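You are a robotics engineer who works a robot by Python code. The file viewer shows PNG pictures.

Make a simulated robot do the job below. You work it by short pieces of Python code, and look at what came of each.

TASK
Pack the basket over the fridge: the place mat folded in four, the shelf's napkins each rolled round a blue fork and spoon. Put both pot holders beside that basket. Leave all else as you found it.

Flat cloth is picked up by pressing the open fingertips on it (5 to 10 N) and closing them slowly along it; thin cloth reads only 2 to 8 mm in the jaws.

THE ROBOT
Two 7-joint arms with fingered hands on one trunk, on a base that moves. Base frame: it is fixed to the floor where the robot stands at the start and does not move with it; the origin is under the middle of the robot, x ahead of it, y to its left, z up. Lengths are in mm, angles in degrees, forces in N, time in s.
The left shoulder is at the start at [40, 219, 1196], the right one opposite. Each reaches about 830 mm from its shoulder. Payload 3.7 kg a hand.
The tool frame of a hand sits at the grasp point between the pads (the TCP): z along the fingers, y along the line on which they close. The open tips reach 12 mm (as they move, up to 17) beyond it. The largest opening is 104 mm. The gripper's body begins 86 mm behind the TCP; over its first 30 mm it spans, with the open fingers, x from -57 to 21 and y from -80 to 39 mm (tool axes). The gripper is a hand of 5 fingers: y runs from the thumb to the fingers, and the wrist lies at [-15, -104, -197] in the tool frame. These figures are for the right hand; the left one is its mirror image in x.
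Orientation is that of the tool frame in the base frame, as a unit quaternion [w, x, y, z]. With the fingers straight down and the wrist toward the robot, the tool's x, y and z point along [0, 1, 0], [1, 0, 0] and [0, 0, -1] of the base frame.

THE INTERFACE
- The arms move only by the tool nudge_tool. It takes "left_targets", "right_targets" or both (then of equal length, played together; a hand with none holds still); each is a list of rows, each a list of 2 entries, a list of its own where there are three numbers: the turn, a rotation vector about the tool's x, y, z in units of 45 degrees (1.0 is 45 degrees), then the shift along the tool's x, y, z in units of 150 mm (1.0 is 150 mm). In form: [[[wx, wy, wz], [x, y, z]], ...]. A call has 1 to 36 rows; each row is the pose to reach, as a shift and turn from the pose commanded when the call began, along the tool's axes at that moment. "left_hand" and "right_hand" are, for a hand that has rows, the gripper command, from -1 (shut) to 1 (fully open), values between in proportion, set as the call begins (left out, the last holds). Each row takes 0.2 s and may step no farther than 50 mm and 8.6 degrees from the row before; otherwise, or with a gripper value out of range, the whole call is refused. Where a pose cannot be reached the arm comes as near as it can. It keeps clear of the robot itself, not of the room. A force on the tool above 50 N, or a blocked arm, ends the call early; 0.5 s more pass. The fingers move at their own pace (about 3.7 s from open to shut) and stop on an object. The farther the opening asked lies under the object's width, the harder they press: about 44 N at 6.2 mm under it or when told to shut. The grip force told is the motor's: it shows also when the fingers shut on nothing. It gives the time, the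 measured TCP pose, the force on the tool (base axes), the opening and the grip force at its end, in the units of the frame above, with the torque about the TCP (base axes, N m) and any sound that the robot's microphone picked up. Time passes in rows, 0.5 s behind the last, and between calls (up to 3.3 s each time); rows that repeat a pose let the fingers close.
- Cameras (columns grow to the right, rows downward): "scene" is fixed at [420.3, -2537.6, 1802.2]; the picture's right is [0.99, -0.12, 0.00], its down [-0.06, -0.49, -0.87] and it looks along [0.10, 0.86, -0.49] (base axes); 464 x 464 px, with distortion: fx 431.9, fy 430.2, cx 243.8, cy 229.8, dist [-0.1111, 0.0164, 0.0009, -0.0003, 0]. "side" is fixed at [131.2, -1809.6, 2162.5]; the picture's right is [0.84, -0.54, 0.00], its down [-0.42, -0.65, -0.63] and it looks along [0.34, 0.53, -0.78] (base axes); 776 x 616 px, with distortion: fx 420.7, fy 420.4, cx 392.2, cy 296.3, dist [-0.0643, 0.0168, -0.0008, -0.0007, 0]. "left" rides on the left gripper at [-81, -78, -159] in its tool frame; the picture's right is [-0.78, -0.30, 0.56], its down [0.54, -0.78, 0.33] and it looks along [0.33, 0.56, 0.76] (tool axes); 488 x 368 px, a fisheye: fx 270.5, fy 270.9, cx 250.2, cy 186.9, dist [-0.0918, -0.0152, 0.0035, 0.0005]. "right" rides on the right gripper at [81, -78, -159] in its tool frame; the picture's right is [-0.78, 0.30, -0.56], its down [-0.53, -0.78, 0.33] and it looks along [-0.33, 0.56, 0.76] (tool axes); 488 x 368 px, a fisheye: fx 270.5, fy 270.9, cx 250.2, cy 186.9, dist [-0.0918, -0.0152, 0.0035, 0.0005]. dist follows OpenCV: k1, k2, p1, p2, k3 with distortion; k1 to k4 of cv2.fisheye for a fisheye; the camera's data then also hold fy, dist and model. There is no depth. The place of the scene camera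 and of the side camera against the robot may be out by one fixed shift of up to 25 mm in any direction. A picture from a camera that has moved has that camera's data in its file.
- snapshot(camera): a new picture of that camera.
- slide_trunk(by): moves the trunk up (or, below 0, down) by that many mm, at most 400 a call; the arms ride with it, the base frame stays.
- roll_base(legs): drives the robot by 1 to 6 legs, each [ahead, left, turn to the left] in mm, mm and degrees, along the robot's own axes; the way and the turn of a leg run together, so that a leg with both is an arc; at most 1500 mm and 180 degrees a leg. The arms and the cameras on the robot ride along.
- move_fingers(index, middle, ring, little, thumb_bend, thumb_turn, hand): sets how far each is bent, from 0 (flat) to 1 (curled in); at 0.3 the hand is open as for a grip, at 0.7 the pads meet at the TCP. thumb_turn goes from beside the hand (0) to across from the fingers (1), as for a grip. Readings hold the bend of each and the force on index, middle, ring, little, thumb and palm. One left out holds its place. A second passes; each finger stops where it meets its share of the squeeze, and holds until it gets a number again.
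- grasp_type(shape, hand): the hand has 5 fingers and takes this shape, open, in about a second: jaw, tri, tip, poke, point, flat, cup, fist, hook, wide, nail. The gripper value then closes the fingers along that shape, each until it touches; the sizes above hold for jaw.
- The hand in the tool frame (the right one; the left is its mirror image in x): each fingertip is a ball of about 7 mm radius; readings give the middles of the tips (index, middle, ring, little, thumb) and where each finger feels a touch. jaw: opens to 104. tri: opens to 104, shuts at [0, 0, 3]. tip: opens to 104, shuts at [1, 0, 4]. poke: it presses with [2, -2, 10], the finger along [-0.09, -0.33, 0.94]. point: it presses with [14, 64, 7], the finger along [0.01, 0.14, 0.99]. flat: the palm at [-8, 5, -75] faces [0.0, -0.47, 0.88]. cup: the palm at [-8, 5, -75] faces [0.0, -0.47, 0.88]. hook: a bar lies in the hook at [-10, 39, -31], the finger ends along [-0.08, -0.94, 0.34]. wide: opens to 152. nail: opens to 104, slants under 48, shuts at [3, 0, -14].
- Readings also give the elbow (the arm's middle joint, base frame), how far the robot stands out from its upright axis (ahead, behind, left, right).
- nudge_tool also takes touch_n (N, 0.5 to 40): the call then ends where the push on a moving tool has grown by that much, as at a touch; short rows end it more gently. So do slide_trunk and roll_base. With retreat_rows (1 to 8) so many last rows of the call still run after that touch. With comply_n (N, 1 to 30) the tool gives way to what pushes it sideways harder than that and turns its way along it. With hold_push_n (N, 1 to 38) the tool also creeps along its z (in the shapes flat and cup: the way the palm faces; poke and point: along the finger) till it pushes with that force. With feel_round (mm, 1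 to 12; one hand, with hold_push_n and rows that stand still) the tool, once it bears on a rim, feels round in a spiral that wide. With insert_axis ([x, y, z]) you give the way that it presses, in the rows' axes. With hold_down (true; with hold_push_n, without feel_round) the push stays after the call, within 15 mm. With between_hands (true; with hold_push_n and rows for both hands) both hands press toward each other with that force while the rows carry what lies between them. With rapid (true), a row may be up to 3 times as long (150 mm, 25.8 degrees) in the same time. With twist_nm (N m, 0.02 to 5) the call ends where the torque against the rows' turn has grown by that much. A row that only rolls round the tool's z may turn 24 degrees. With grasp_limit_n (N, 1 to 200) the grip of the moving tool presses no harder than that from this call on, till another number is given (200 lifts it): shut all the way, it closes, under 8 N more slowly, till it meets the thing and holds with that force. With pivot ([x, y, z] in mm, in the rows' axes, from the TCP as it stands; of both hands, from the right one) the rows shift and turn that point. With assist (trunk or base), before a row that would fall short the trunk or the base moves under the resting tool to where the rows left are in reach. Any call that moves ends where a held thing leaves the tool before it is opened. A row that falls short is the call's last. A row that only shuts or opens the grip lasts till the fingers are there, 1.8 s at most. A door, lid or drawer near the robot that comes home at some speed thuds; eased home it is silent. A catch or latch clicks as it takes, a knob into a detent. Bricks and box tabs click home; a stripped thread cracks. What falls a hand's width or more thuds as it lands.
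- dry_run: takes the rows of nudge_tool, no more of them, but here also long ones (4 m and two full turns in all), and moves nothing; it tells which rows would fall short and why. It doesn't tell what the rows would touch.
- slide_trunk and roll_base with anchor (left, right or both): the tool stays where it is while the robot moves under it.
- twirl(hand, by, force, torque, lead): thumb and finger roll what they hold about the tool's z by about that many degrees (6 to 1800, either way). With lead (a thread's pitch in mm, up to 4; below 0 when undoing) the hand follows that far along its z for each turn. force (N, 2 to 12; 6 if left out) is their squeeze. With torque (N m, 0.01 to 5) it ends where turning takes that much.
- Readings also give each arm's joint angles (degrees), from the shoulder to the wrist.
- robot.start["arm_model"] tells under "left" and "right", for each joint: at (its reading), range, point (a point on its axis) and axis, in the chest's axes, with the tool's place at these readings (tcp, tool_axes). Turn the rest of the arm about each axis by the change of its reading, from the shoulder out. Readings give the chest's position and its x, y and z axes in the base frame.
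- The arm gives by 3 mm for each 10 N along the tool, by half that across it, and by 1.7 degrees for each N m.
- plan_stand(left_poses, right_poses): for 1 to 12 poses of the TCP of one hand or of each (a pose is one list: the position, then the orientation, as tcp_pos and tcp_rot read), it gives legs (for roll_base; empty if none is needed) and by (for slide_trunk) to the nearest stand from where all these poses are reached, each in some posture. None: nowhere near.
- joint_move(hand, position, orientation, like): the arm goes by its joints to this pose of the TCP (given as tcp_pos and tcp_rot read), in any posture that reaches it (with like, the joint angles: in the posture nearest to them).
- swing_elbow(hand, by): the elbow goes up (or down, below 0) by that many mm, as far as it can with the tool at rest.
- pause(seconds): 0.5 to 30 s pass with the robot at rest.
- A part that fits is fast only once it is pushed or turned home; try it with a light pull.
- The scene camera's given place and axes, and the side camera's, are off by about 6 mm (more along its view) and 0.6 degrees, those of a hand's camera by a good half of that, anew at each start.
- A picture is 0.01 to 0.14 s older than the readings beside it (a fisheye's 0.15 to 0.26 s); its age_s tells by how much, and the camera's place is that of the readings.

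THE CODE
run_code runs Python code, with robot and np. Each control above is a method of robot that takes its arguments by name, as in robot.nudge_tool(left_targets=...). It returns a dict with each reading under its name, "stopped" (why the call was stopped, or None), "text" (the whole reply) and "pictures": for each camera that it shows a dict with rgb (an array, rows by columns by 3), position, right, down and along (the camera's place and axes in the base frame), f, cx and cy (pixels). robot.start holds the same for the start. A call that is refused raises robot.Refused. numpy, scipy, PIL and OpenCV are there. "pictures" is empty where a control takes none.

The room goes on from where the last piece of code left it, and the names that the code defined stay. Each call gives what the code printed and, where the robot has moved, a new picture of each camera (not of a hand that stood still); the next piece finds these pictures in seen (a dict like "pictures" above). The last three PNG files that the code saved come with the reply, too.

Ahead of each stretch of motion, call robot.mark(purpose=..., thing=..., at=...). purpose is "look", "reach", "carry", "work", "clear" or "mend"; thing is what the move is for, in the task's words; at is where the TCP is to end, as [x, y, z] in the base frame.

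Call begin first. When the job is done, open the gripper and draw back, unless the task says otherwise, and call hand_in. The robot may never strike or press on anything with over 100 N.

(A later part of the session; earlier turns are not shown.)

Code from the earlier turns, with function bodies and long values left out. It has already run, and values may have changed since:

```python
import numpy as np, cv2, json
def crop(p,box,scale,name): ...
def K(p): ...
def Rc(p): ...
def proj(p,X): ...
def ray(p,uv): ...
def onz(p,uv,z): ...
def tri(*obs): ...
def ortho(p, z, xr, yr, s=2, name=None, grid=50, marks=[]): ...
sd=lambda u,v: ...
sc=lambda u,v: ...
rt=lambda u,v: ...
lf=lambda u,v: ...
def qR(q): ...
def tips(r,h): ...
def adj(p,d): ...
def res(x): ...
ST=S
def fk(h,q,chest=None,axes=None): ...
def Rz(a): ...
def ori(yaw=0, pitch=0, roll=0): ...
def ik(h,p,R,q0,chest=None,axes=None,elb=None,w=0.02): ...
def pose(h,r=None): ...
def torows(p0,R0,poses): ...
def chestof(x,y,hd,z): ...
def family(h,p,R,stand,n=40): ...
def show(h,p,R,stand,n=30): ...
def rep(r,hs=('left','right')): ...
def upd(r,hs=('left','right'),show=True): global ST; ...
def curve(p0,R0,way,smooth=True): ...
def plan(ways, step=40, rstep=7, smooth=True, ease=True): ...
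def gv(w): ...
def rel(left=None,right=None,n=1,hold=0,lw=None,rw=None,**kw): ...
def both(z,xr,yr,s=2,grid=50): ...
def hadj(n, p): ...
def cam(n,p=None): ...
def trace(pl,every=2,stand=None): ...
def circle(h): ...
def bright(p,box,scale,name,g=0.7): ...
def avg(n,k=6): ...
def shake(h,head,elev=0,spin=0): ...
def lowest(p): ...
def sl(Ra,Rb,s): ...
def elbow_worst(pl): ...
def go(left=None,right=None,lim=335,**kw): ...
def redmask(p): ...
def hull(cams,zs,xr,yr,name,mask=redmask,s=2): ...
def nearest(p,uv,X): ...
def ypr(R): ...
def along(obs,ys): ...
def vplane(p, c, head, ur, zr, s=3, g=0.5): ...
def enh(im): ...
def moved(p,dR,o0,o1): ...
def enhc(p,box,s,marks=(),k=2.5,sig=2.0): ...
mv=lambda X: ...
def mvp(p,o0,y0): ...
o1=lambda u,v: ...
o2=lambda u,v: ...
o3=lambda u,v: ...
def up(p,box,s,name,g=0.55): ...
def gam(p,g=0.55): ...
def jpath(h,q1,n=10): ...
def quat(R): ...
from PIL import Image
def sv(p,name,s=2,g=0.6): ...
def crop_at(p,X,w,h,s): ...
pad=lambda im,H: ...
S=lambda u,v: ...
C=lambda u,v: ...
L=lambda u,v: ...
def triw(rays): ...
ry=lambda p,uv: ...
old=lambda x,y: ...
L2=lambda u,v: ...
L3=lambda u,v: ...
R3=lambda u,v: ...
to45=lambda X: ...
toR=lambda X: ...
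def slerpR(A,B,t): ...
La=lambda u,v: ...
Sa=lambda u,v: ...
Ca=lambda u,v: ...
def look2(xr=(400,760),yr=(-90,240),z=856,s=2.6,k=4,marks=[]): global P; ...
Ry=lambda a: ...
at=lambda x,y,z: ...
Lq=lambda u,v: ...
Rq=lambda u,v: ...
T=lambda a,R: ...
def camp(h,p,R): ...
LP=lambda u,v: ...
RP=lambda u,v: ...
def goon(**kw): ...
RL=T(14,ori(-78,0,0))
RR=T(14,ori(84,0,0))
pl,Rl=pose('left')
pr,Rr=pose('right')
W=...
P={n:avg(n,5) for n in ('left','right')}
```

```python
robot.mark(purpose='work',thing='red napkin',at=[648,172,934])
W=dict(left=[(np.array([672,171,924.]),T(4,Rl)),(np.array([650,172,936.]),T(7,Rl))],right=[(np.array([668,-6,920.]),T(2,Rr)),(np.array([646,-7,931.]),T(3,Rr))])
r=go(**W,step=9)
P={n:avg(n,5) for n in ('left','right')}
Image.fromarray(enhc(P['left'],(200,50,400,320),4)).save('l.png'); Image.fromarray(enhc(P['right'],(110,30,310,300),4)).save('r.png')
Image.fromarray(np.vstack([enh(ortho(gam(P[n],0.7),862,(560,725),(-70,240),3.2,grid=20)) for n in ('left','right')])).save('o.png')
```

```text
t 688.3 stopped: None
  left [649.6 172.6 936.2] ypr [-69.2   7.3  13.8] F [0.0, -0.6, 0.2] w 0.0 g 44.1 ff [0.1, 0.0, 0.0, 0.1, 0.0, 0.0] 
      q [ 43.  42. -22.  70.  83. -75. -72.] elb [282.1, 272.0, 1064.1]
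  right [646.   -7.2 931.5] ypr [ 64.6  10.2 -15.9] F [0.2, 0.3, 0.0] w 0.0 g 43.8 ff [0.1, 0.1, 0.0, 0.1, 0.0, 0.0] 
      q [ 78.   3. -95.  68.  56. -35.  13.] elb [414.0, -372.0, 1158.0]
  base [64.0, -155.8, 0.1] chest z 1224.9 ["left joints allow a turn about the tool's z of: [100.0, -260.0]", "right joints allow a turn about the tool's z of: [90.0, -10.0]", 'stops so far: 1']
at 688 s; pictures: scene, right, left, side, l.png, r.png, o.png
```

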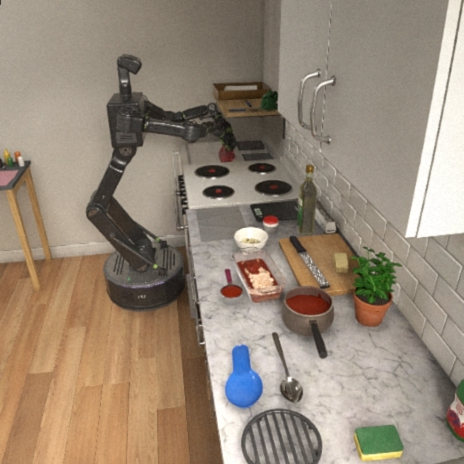

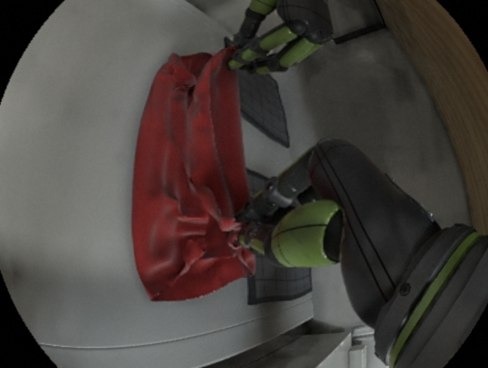

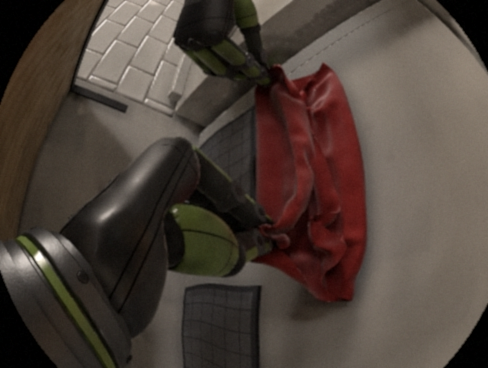

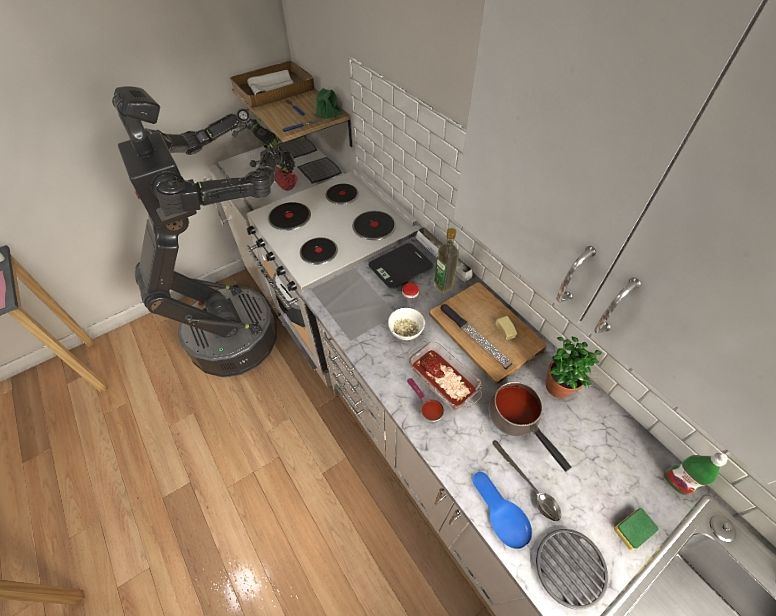

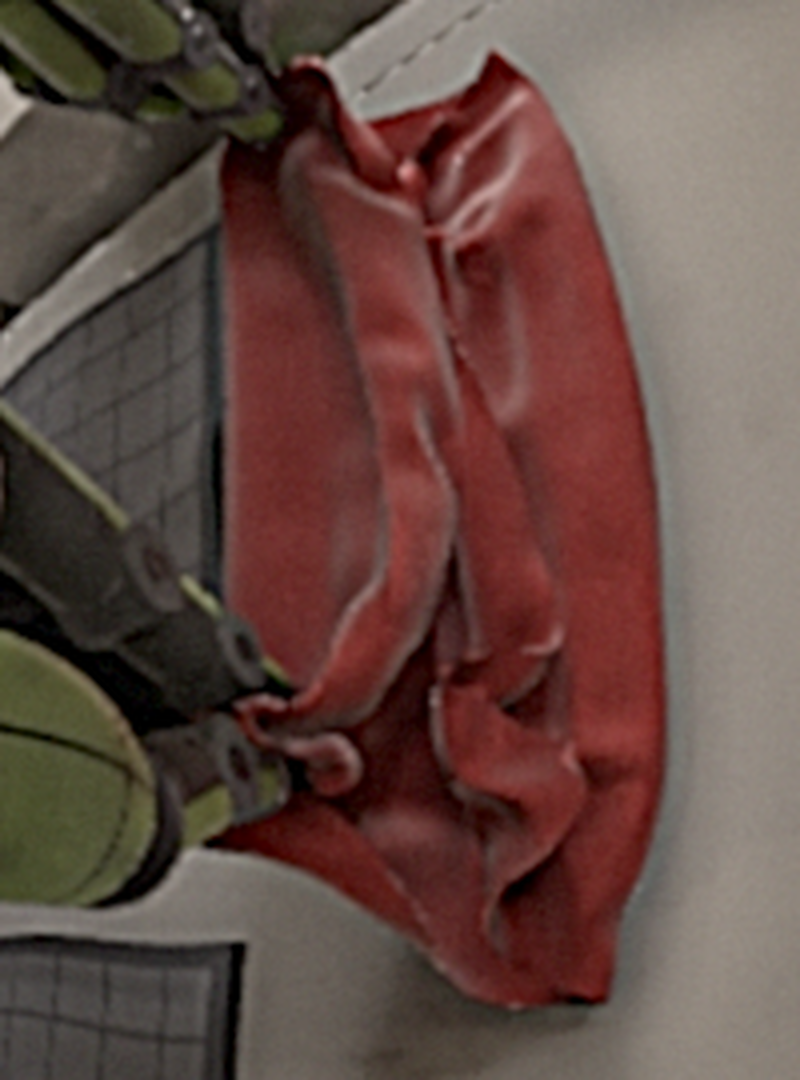

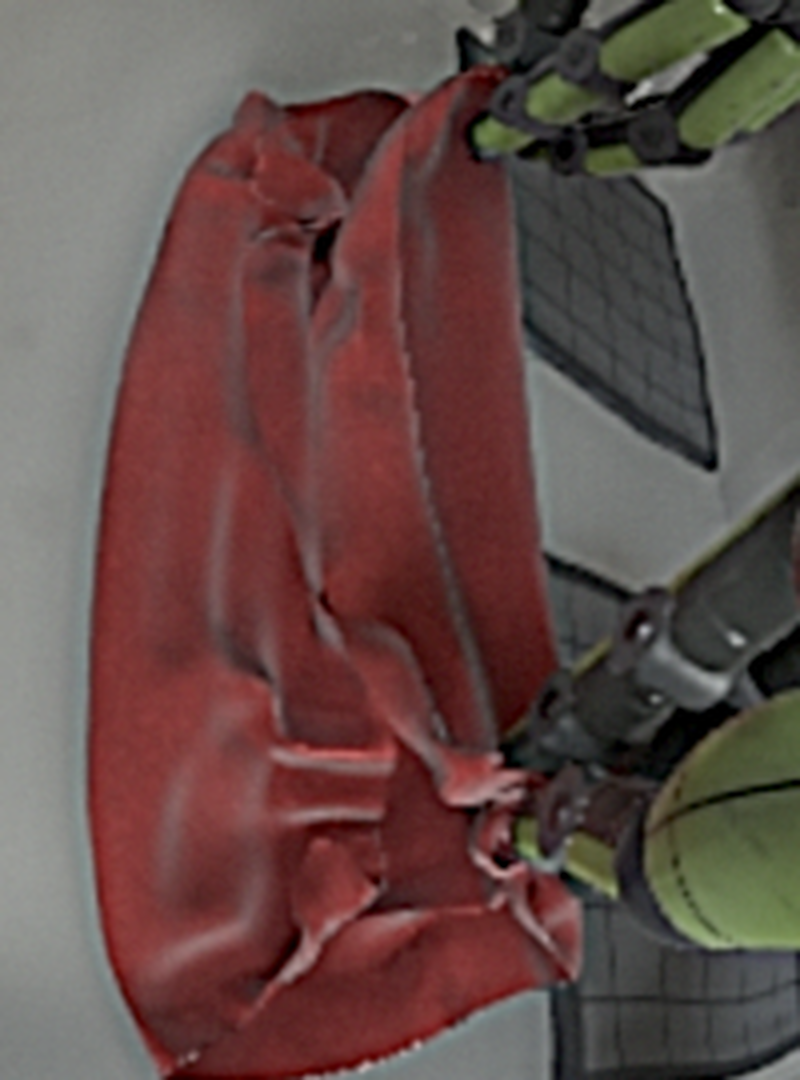

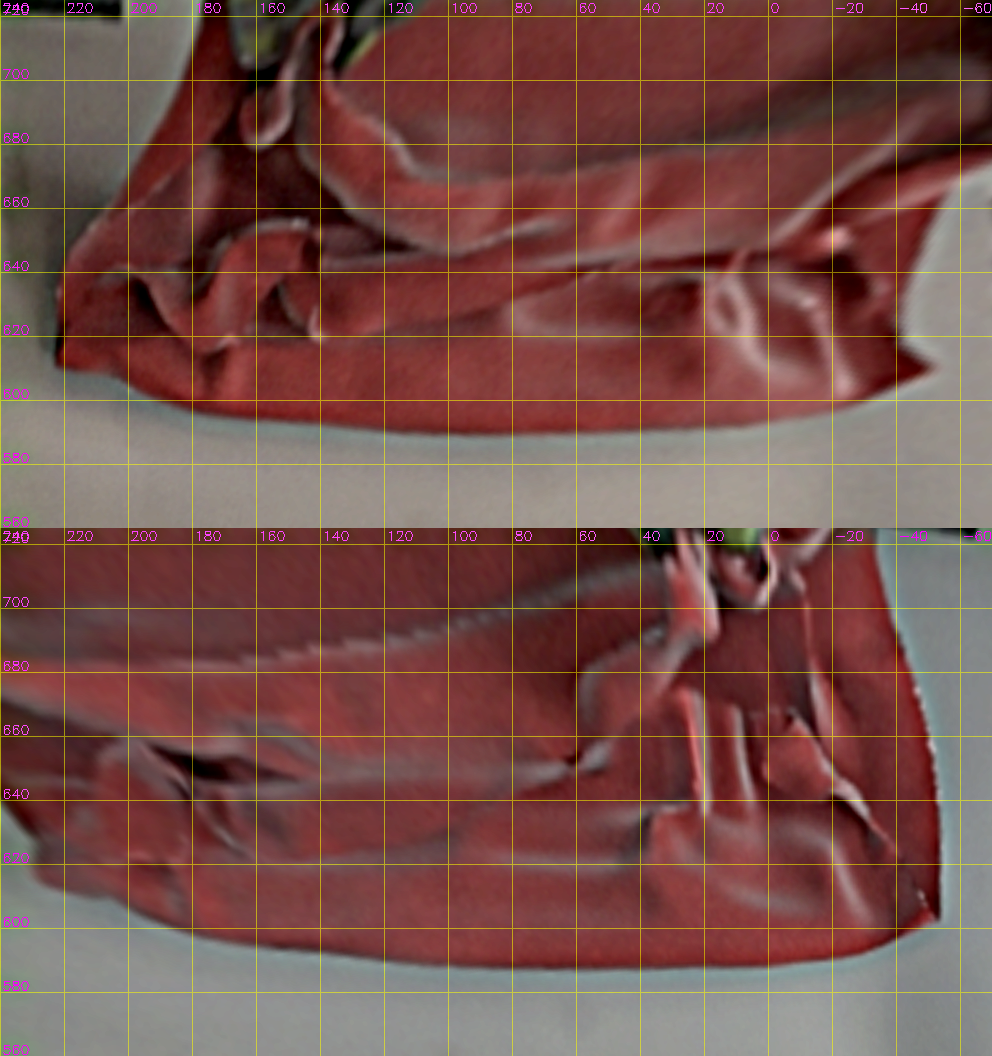

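```python
robot.mark(purpose='work',thing='red napkin',at=[553,172,897])
RL=lambda a:T(a,ori(-68,2,0)); RR=lambda a:T(a,ori(63,2,0))
W=dict(left=[(np.array([612,172,941.]),RL(12)),(np.array([570,172,924.]),RL(7)),(np.array([552,172,898.]),RL(3))],right=[(np.array([615,-7,933.]),RR(14)),(np.array([580,-7,917.]),RR(8)),(np.array([564,-7,894.]),RR(3))])
r=go(**W,step=12)
P={n:avg(n,5) for n in ('left','right')}
Image.fromarray(enhc(P['left'],(170,50,370,320),4)).save('l.png'); Image.fromarray(enhc(P['right'],(140,30,340,300),4)).save('r.png')
Image.fromarray(np.vstack([enh(ortho(gam(P[n],0.7),860,(500,680),(-70,240),3.2,grid=20)) for n in ('left','right')])).save('o.png')
```

```text
t 691.5 stopped: None
  left [552.8 171.9 897.6] ypr [-68.    3.1   2.9] F [0.0, -0.4, 0.6] w 0.0 g 43.8 ff [0.0, 0.1, 0.0, 0.1, 0.1, 0.0] 
      q [ 29.  50. -20.  84.  87. -77. -62.] elb [222.0, 303.1, 1053.0]
  right [565.   -6.8 893.8] ypr [63.2  3.4 -3.2] F [-0.1, 0.0, 0.1] w 0.0 g 43.6 ff [0.0, 0.0, 0.0, 0.0, 0.0, 0.0] 
      q [ 75.   5. -95.  76.  63. -41.  16.] elb [410.0, -384.0, 1142.2]
  base [64.0, -155.8, 0.1] chest z 1225.5 ["left joints allow a turn about the tool's z of: [130.0, -140.0]", "right joints allow a turn about the tool's z of: [100.0, -60.0]", 'stops so far: 1']
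at 692 s; pictures: scene, right, left, side, l.png, r.png, o.png
```

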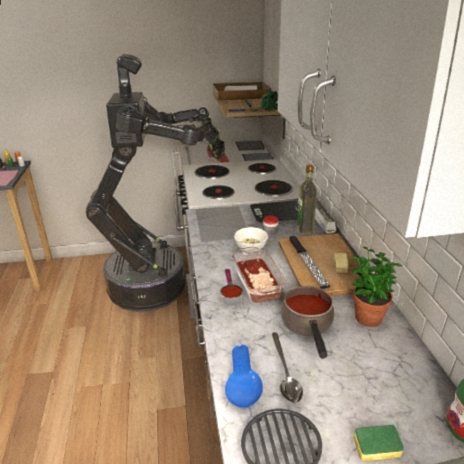

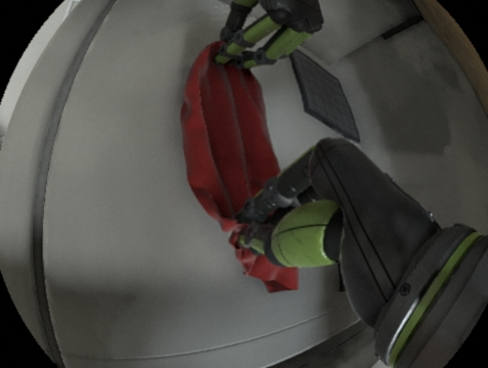

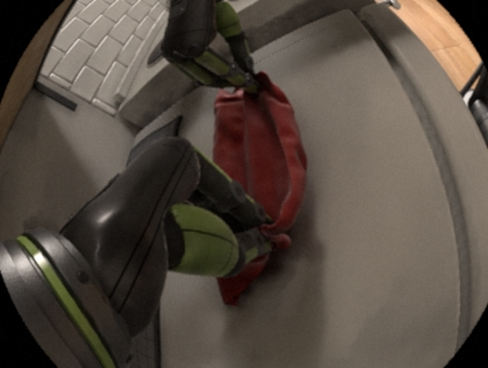

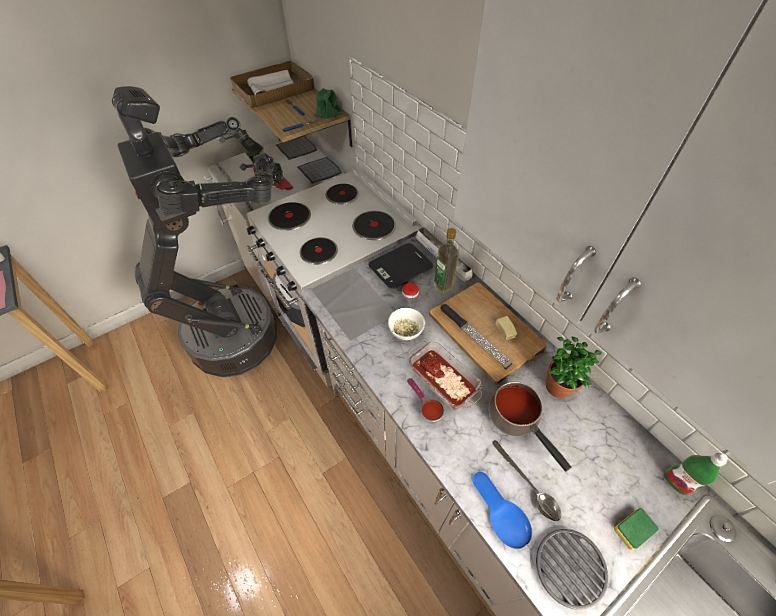

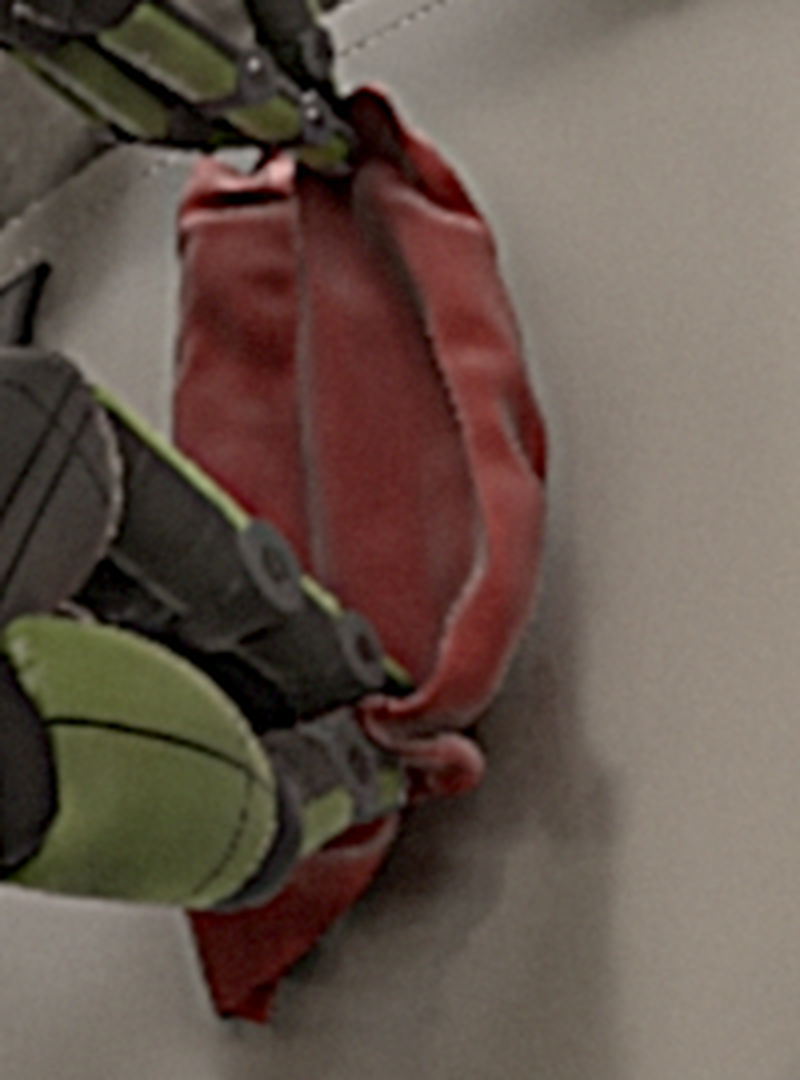

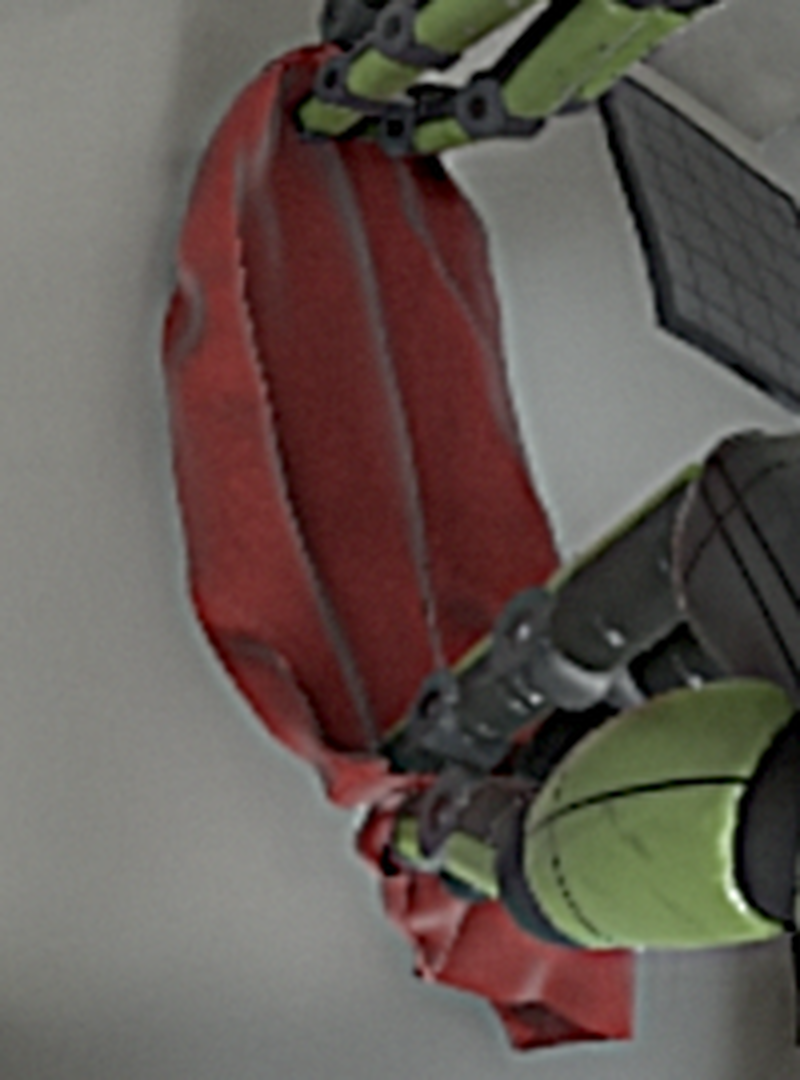

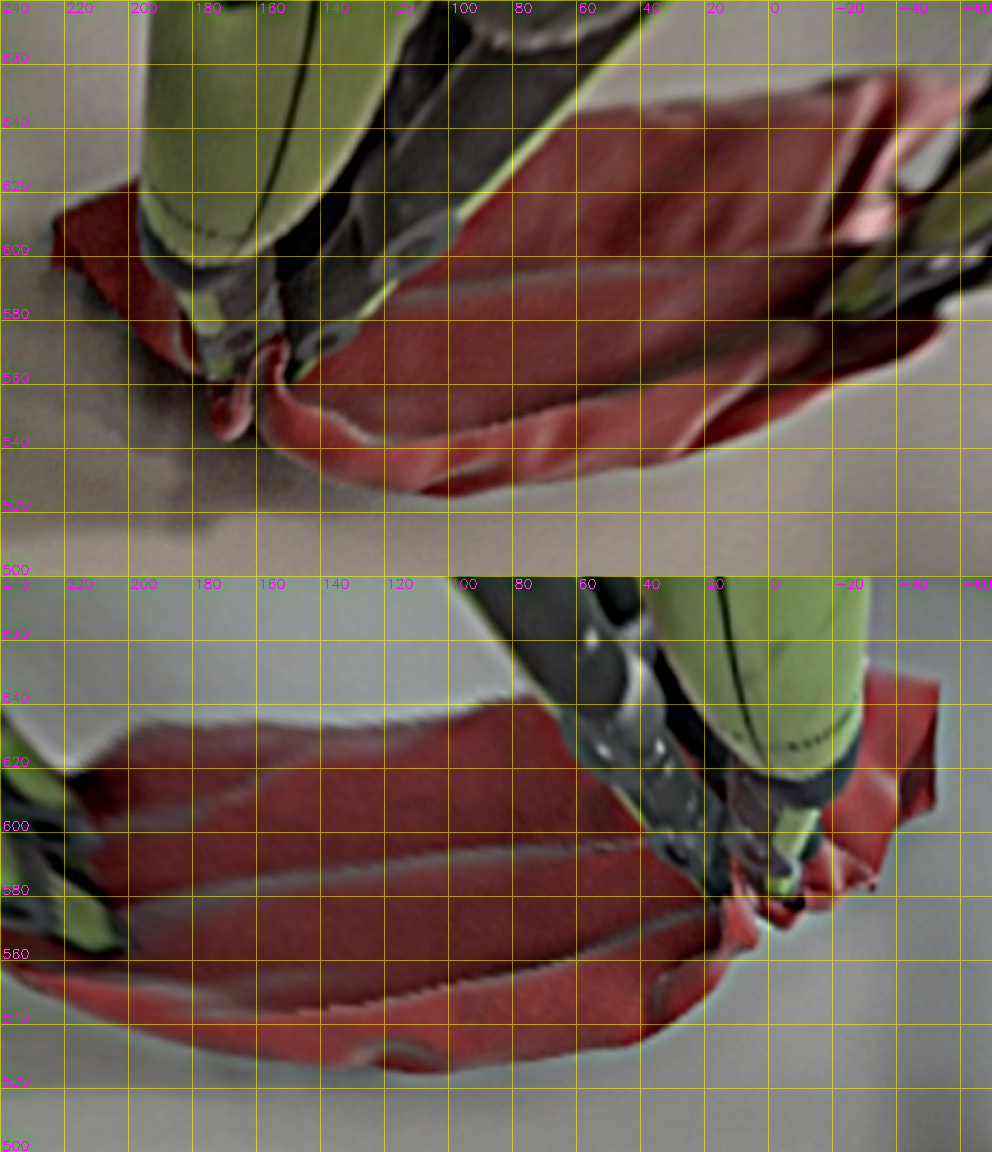

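```python
W=dict(left=[(np.array([546,172,884.]),RL(3)),(np.array([544,172,868.]),RL(3))],right=[(np.array([557,-7,882.]),RR(3)),(np.array([554,-7,869.]),RR(3))])
r=go(**W,step=10)
robot.mark(purpose='clear',thing='red napkin',at=[544,175,905])
r=rel(left=(0,0,0),right=(0,0,0),hold=2,lw=20,rw=20)
robot.mark(purpose='reach',thing='red napkin',at=[590,195,910])
pl,Rl2=pose('left'); pr,Rr2=pose('right')
W=dict(left=[(pl+[0,0,32],Rl2),(np.array([580,192,912.]),ori(-28,2,0))],right=[(pr+[0,0,32],Rr2),(np.array([600,-32,912.]),ori(32,2,0))])
r=go(**W,step=20,lw=56,rw=62)
look2((490,700),(-90,250),862,2.5,5,[])
Image.fromarray(enhc(P['left'],(150,60,450,360),3.3)).save('l.png'); Image.fromarray(enhc(P['right'],(40,60,340,360),3.3)).save('r.png')
```

```text
t 692.9 stopped: None
  left [543.3 171.5 868.5] ypr [-68.2   3.    2.9] F [0.2, -0.2, 0.6] w 0.0 g 44.0 ff [0.0, 0.0, 0.0, 0.1, 0.0, 0.0] 
      q [ 25.  50. -19.  84.  87. -74. -64.] elb [210.1, 300.9, 1043.0]
  right [553.4  -7.6 868.6] ypr [63.2  3.2 -2.7] F [-0.2, -0.5, 0.0] w 0.0 g 44.3 ff [0.0, 0.0, 0.0, 0.0, 0.1, 0.0] 
      q [ 72.   5. -96.  76.  60. -40.  17.] elb [405.1, -384.0, 1125.9]
  base [64.0, -155.8, 0.1] chest z 1225.5 ["left joints allow a turn about the tool's z of: [130.0, -290.0]", "right joints allow a turn about the tool's z of: [100.0, -60.0]", 'stops so far: 1']
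t 694.3 stopped: None
  left [543.1 171.7 868.1] ypr [-68.2   3.    2.9] F [0.0, -0.2, 0.2] w 20.7 g 0.0 ff [0.0, 0.1, 0.0, 0.0, 0.1, 0.1] 
      q [ 25.  50. -19.  84.  87. -74. -64.] elb [210.1, 300.9, 1043.0]
  right [553.5  -7.5 868.3] ypr [63.1  3.2 -2.6] F [0.2, -0.3, 0.0] w 20.9 g 0.1 ff [0.0, 0.0, 0.0, 0.0, 0.0, 0.0] 
      q [ 72.   5. -96.  76.  60. -40.  17.] elb [405.1, -384.0, 1125.9]
  base [64.0, -155.8, 0.1] chest z 1225.5 ["left joints allow a turn about the tool's z of: [130.0, -290.0]", "right joints allow a turn about the tool's z of: [100.0, -60.0]", 'stops so far: 1']
t 696.6 stopped: None
  left [580.4 192.1 912.4] ypr [-27.9   2.3  -0.3] F [-0.4, -0.6, 0.2] w 55.7 g 0.0 ff [0.1, 0.0, 0.0, 0.0, 0.0, 0.0] 
      q [ 24.  52. -16.  95.  66. -65. -15.] elb [203.0, 311.2, 1051.0]
  right [599.7 -32.  911.7] ypr [31.8  1.7  0.2] F [-0.1, 0.1, 0.2] w 61.0 g 0.1 ff [0.1, 0.0, 0.1, 0.0, 0.0, 0.1] 
      q [ 75.   4. -92.  77.  46. -56.  52.] elb [411.0, -378.9, 1143.9]
  base [64.0, -155.8, 0.1] chest z 1224.8 ["left joints allow a turn about the tool's z of: [150.0, -230.0]", "right joints allow a turn about the tool's z of: [70.0, -80.0]", 'stops so far: 1']
at 697 s; pictures: scene, right, left, side, o.png, l.png, r.png
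```

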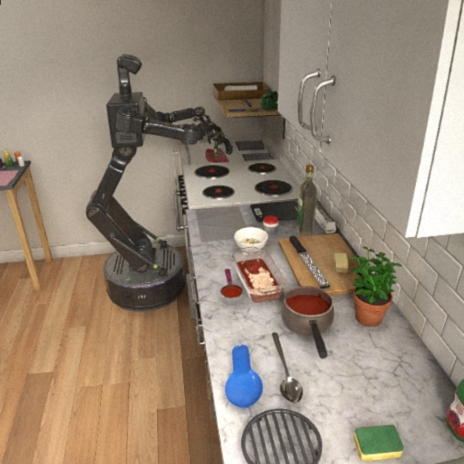

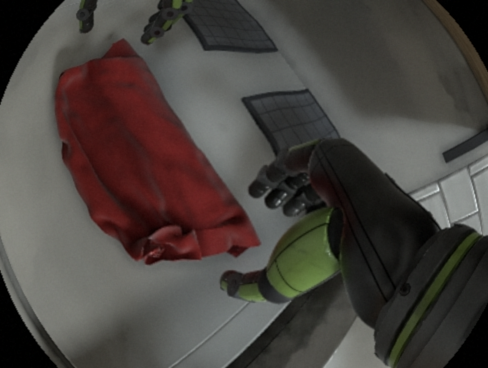

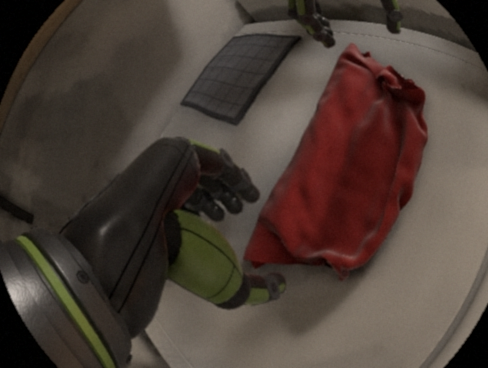

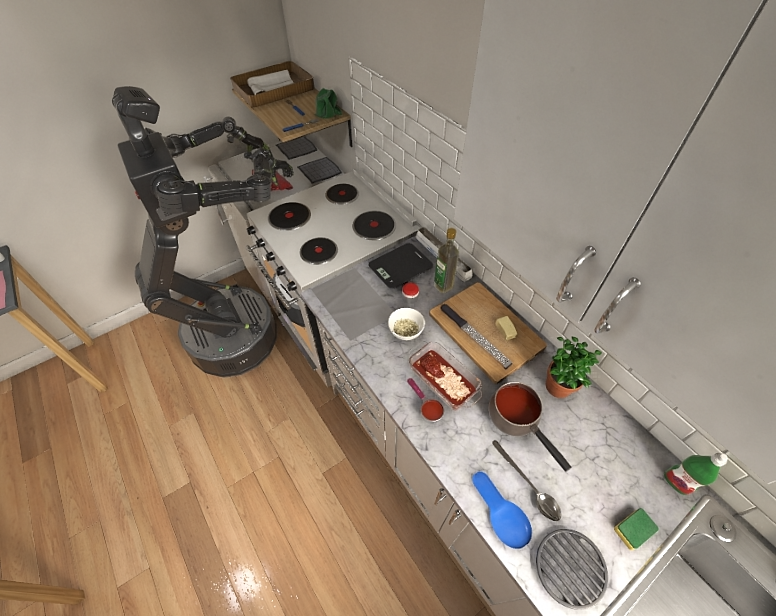

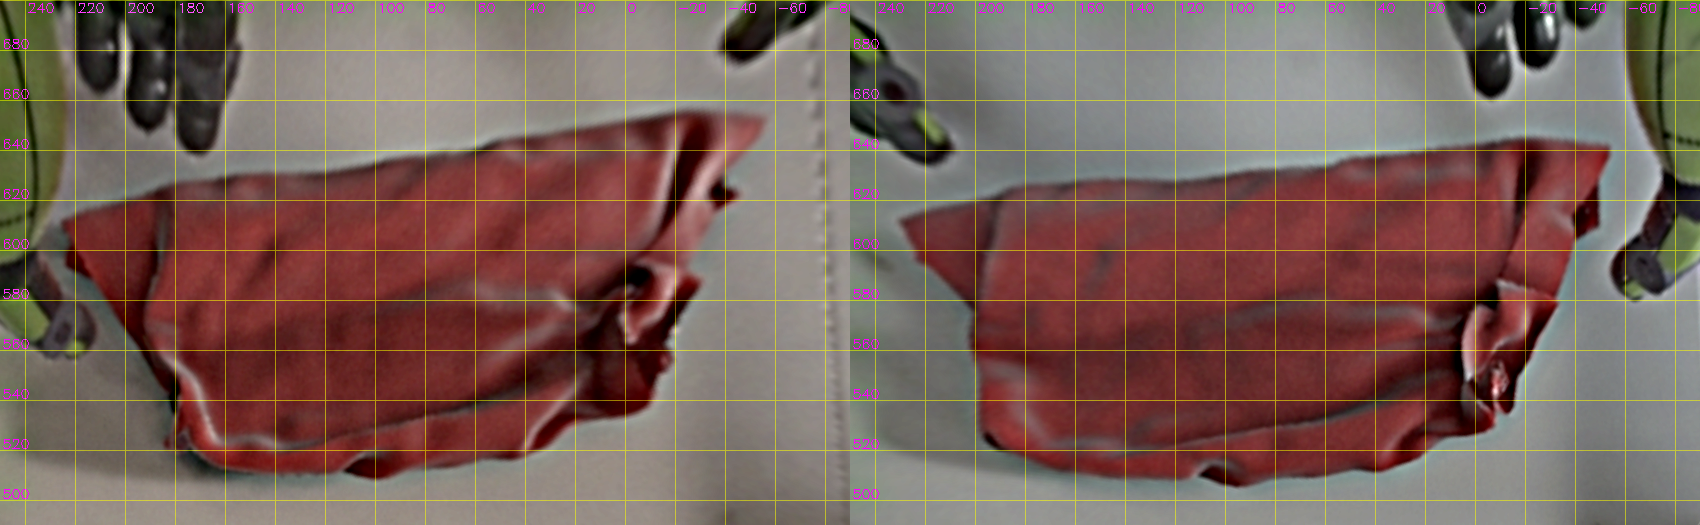

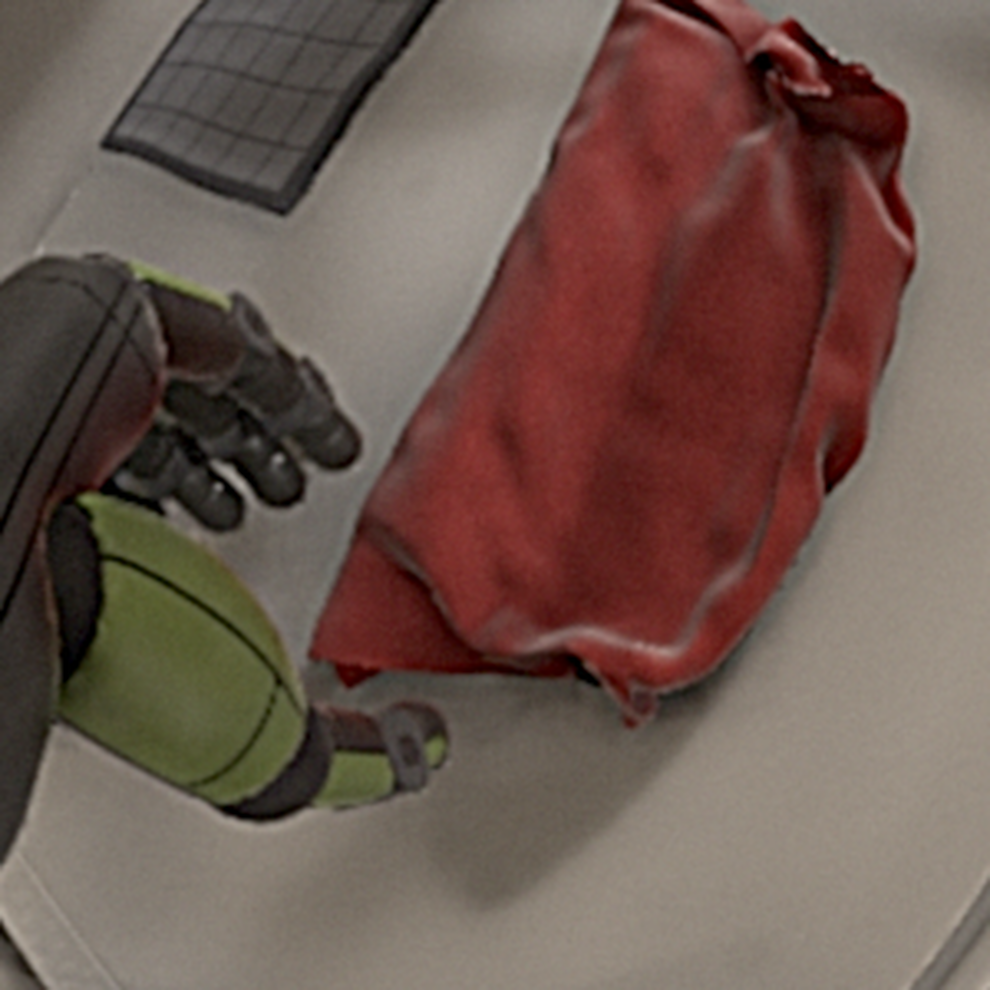

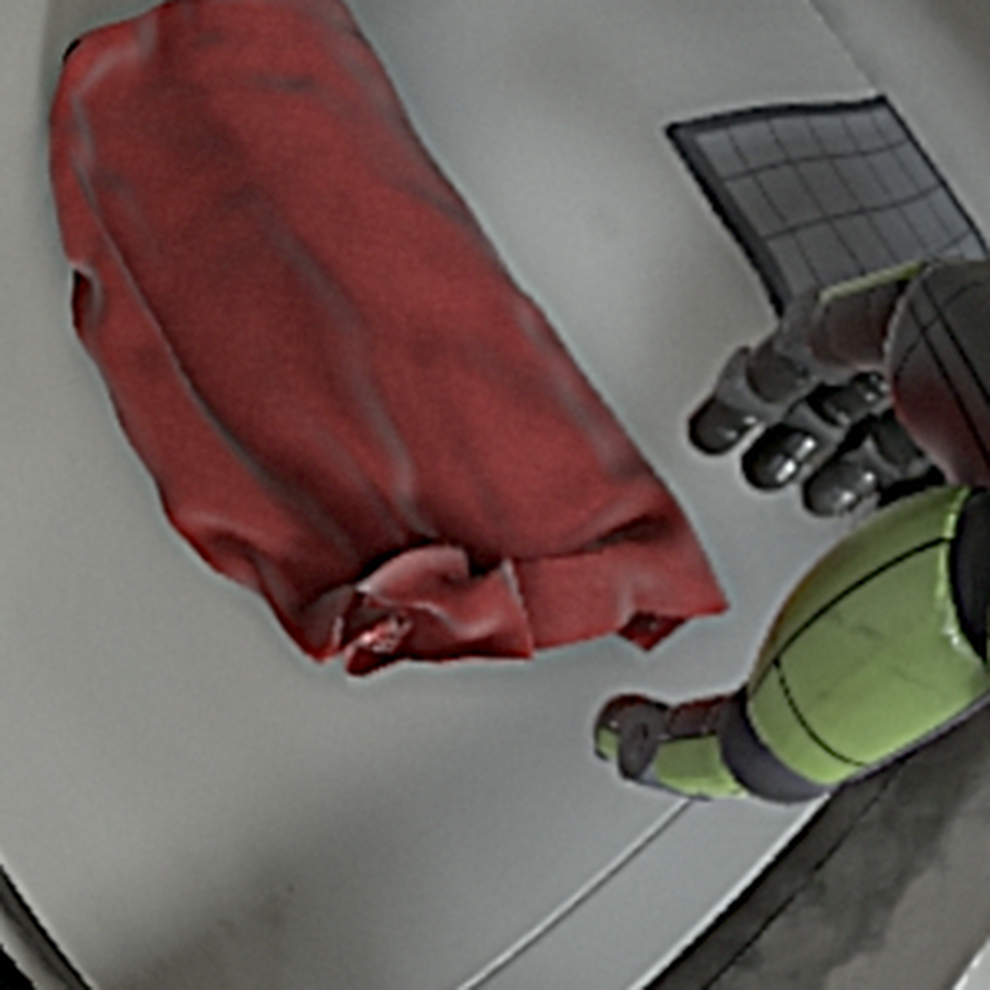

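```python
robot.mark(purpose='reach',thing='red napkin',at=[598,193,863])
W=dict(left=[(np.array([598,193,888.]),ori(-14,1,-6))],right=[(np.array([618,-29,888.]),ori(9,1,6))])
print(np.linalg.norm(camp('left',*W['left'][0])-camp('right',*W['right'][0])), camp('left',*W['left'][0]).round(),camp('right',*W['right'][0]).round())
for h in W:
    print(h,(W[h][0][1]@np.array([0,0,1.])).round(2))
```

```text
130.93483269857933 [ 504.  150. 1053.] [ 528.   22. 1053.]
left [-0.  -0.1 -1. ]
right [ 0.   0.1 -1. ]
at 697 s; pictures: none, as the robot has not moved
```

```python
W=dict(left=[(np.array([598,193,886.]),ori(-14,1,-5))],right=[(np.array([618,-29,886.]),ori(9,1,5))])
r=go(**W,step=10,lw=54,rw=66)
tp=np.vstack([tips(ST,'left')[[0,1,2,4]],tips(ST,'right')[[0,1,2,4]]]); print(tp.round())
look2((490,700),(-90,250),857,2.5,4,[[t[0],t[1],857] for t in tp])
```

```text
t 698.0 stopped: None
  left [598.  192.9 885.7] ypr [-14.1   0.9  -4.6] F [-0.4, -0.2, 0.2] w 54.5 g 0.1 ff [0.0, 0.0, 0.0, 0.0, 0.0, 0.0] 
      q [ 25.  48. -18.  91.  56. -64.  -1.] elb [212.9, 293.9, 1035.1]
  right [618.4 -28.5 886.3] ypr [8.8 1.2 5.3] F [0.2, 0.1, -0.2] w 64.5 g 0.1 ff [0.0, 0.0, 0.0, 0.0, 0.0, 0.0] 
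      q [ 70.  -1. -89.  69.  36. -64.  74.] elb [402.1, -348.0, 1118.0]
  base [64.0, -155.8, 0.1] chest z 1224.9 ["left joints allow a turn about the tool's z of: [90.0, -100.0]", "right joints allow a turn about the tool's z of: [50.0, -90.0]", 'stops so far: 1']
[[630. 178. 883.]
 [634. 195. 881.]
 [638. 211. 882.]
 [564. 201. 882.]
 [656. -16. 883.]
 [660. -33. 882.]
 [662. -49. 884.]
 [577. -34. 883.]]
at 698 s; pictures: scene, right, left, side, o.png
```

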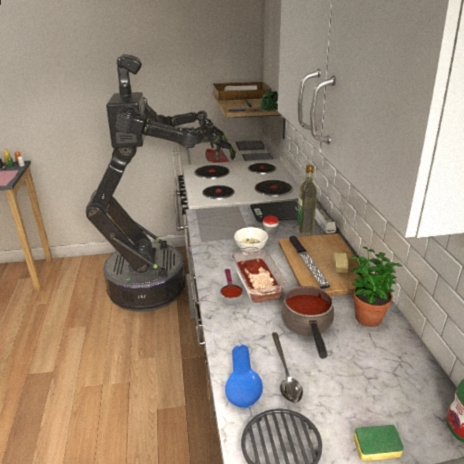

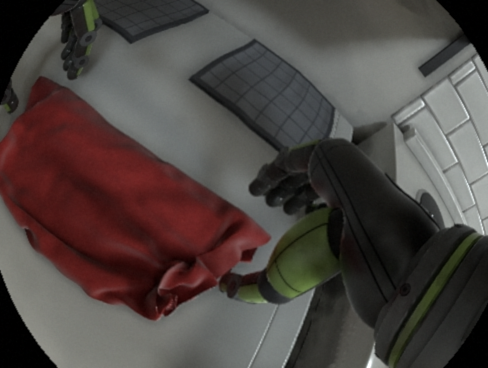

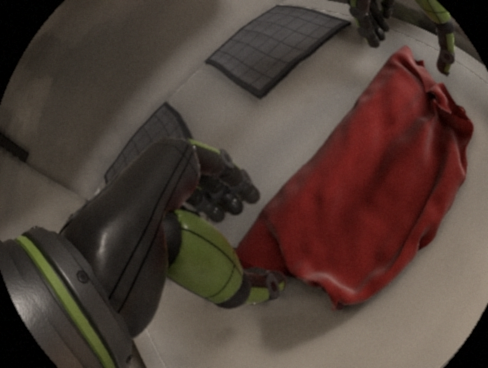

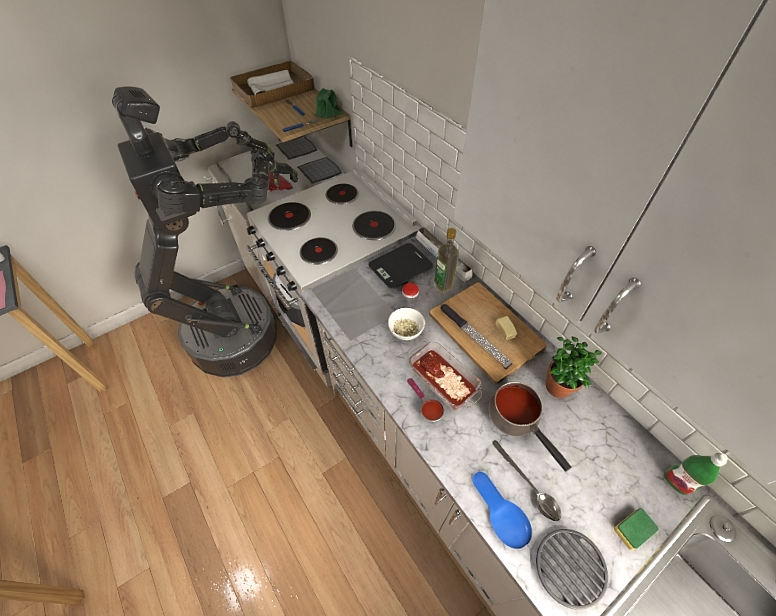

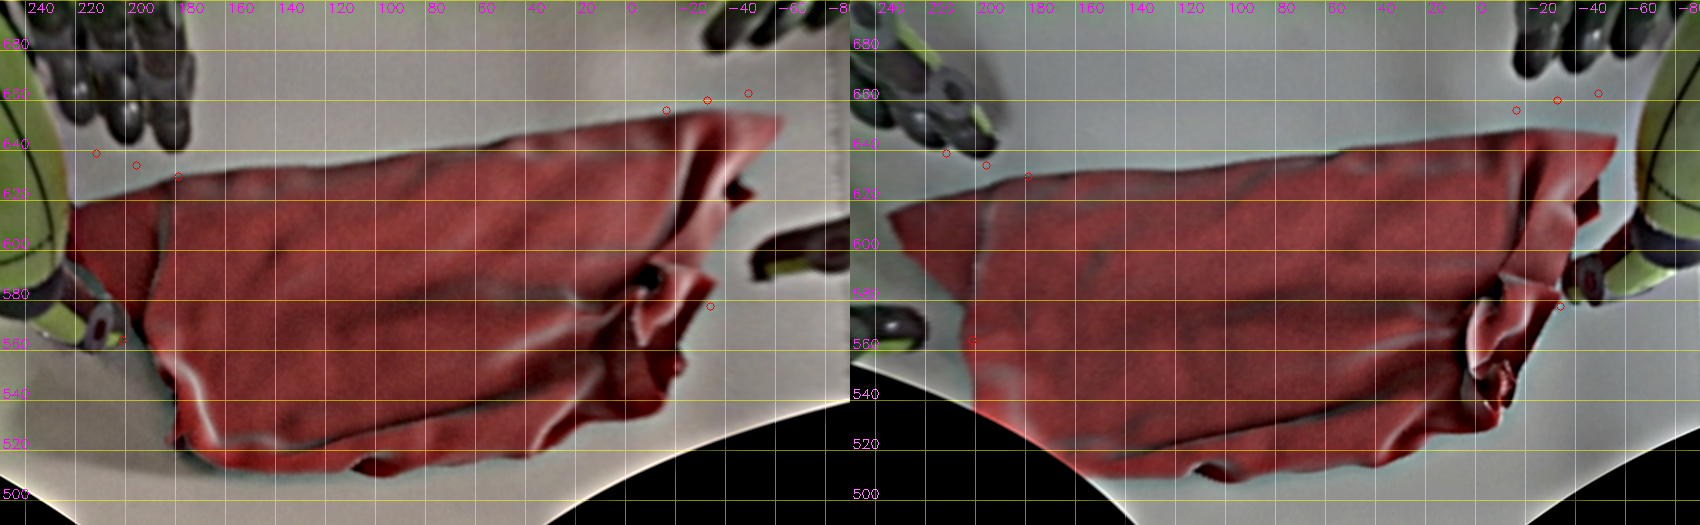

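```python
r=rel(left=(2,-3,-25),right=(0,1,-23),n=3,touch_n=3)
r=rel(left=(0,0,0),right=(0,0,0),hold=1,hold_push_n=4)
r=rel(left=(0,0,0),right=(0,0,0),hold=11,hold_push_n=4,lw=0,rw=0)
look2((490,700),(-90,250),860,2.5,3,[])
```

```text
t 699.8 stopped: stopped in row 3 (left hand): the force on the tool changed by as much as was asked; the commanded pose now lies on the row's line, as far along as the tool got
  left [600.  190.3 862.4] ypr [-14.1   0.8  -4.6] F [-0.6, -0.3, 1.9] w 54.5 g 0.0 ff [0.0, 0.8, 0.1, 0.0, 0.7, 0.0] 
      q [ 24.  46. -18.  88.  55. -61.  -2.] elb [211.9, 286.9, 1026.1]
  right [617.9 -27.8 863.4] ypr [8.8 1.  5.1] F [-0.2, 0.0, 0.6] w 64.7 g 0.1 ff [0.0, 0.1, 0.0, 0.1, 0.1, 0.0] 
      q [ 69.  -2. -92.  67.  35. -62.  75.] elb [398.9, -343.8, 1109.9]
  base [64.0, -155.8, 0.1] chest z 1224.1 ["left joints allow a turn about the tool's z of: [90.0, -170.0]", "right joints allow a turn about the tool's z of: [40.0, -40.0]", 'stops so far: 1', "stopped in row 3 (left hand): the force on the tool changed by as much as was asked; the commanded pose now lies on the row's line, as far along as the tool got"]
t 700.4 stopped: None
  left [599.8 190.4 862.7] ypr [-14.1   1.   -4.5] F [-0.4, -0.3, 2.8] w 53.6 g 0.0 ff [0.1, 2.3, 0.0, 0.0, 0.0, 0.0] 
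      q [ 24.  46. -18.  88.  55. -61.  -2.] elb [212.1, 288.0, 1026.2]
  right [618.  -27.7 863. ] ypr [8.9 1.2 5.1] F [0.2, -0.1, 4.5] w 64.7 g 0.1 ff [0.0, 0.1, 0.1, 0.0, 1.4, 0.0] 
      q [ 69.  -2. -92.  66.  35. -61.  75.] elb [397.9, -342.9, 1109.9]
  base [64.0, -155.8, 0.1] chest z 1224.1 ["left joints allow a turn about the tool's z of: [90.0, -160.0]", "right joints allow a turn about the tool's z of: [50.0, -40.0]", 'stops so far: 1']
t 706.2 stopped: None
  left [599.4 190.9 862.7] ypr [-14.1   0.9  -4.6] F [-0.9, -0.4, 4.3] w 0.0 g 44.2 ff [0.0, 0.8, 0.0, 0.1, 0.0, 0.1] 
      q [ 24.  46. -18.  88.  56. -61.  -2.] elb [212.0, 287.0, 1026.0]
  right [618.1 -27.  861.3] ypr [8.9 1.3 5. ] F [-0.1, -0.3, 4.4] w 0.0 g 43.5 ff [0.0, 3.0, 0.0, 0.0, 0.0, 0.1] 
      q [ 68.  -2. -92.  66.  35. -61.  75.] elb [398.1, -342.1, 1108.0]
  base [64.0, -155.8, 0.1] chest z 1224.1 ["left joints allow a turn about the tool's z of: [90.0, -160.0]", "right joints allow a turn about the tool's z of: [50.0, -40.0]", 'stops so far: 1']
at 706 s; pictures: scene, right, left, side, o.png
```

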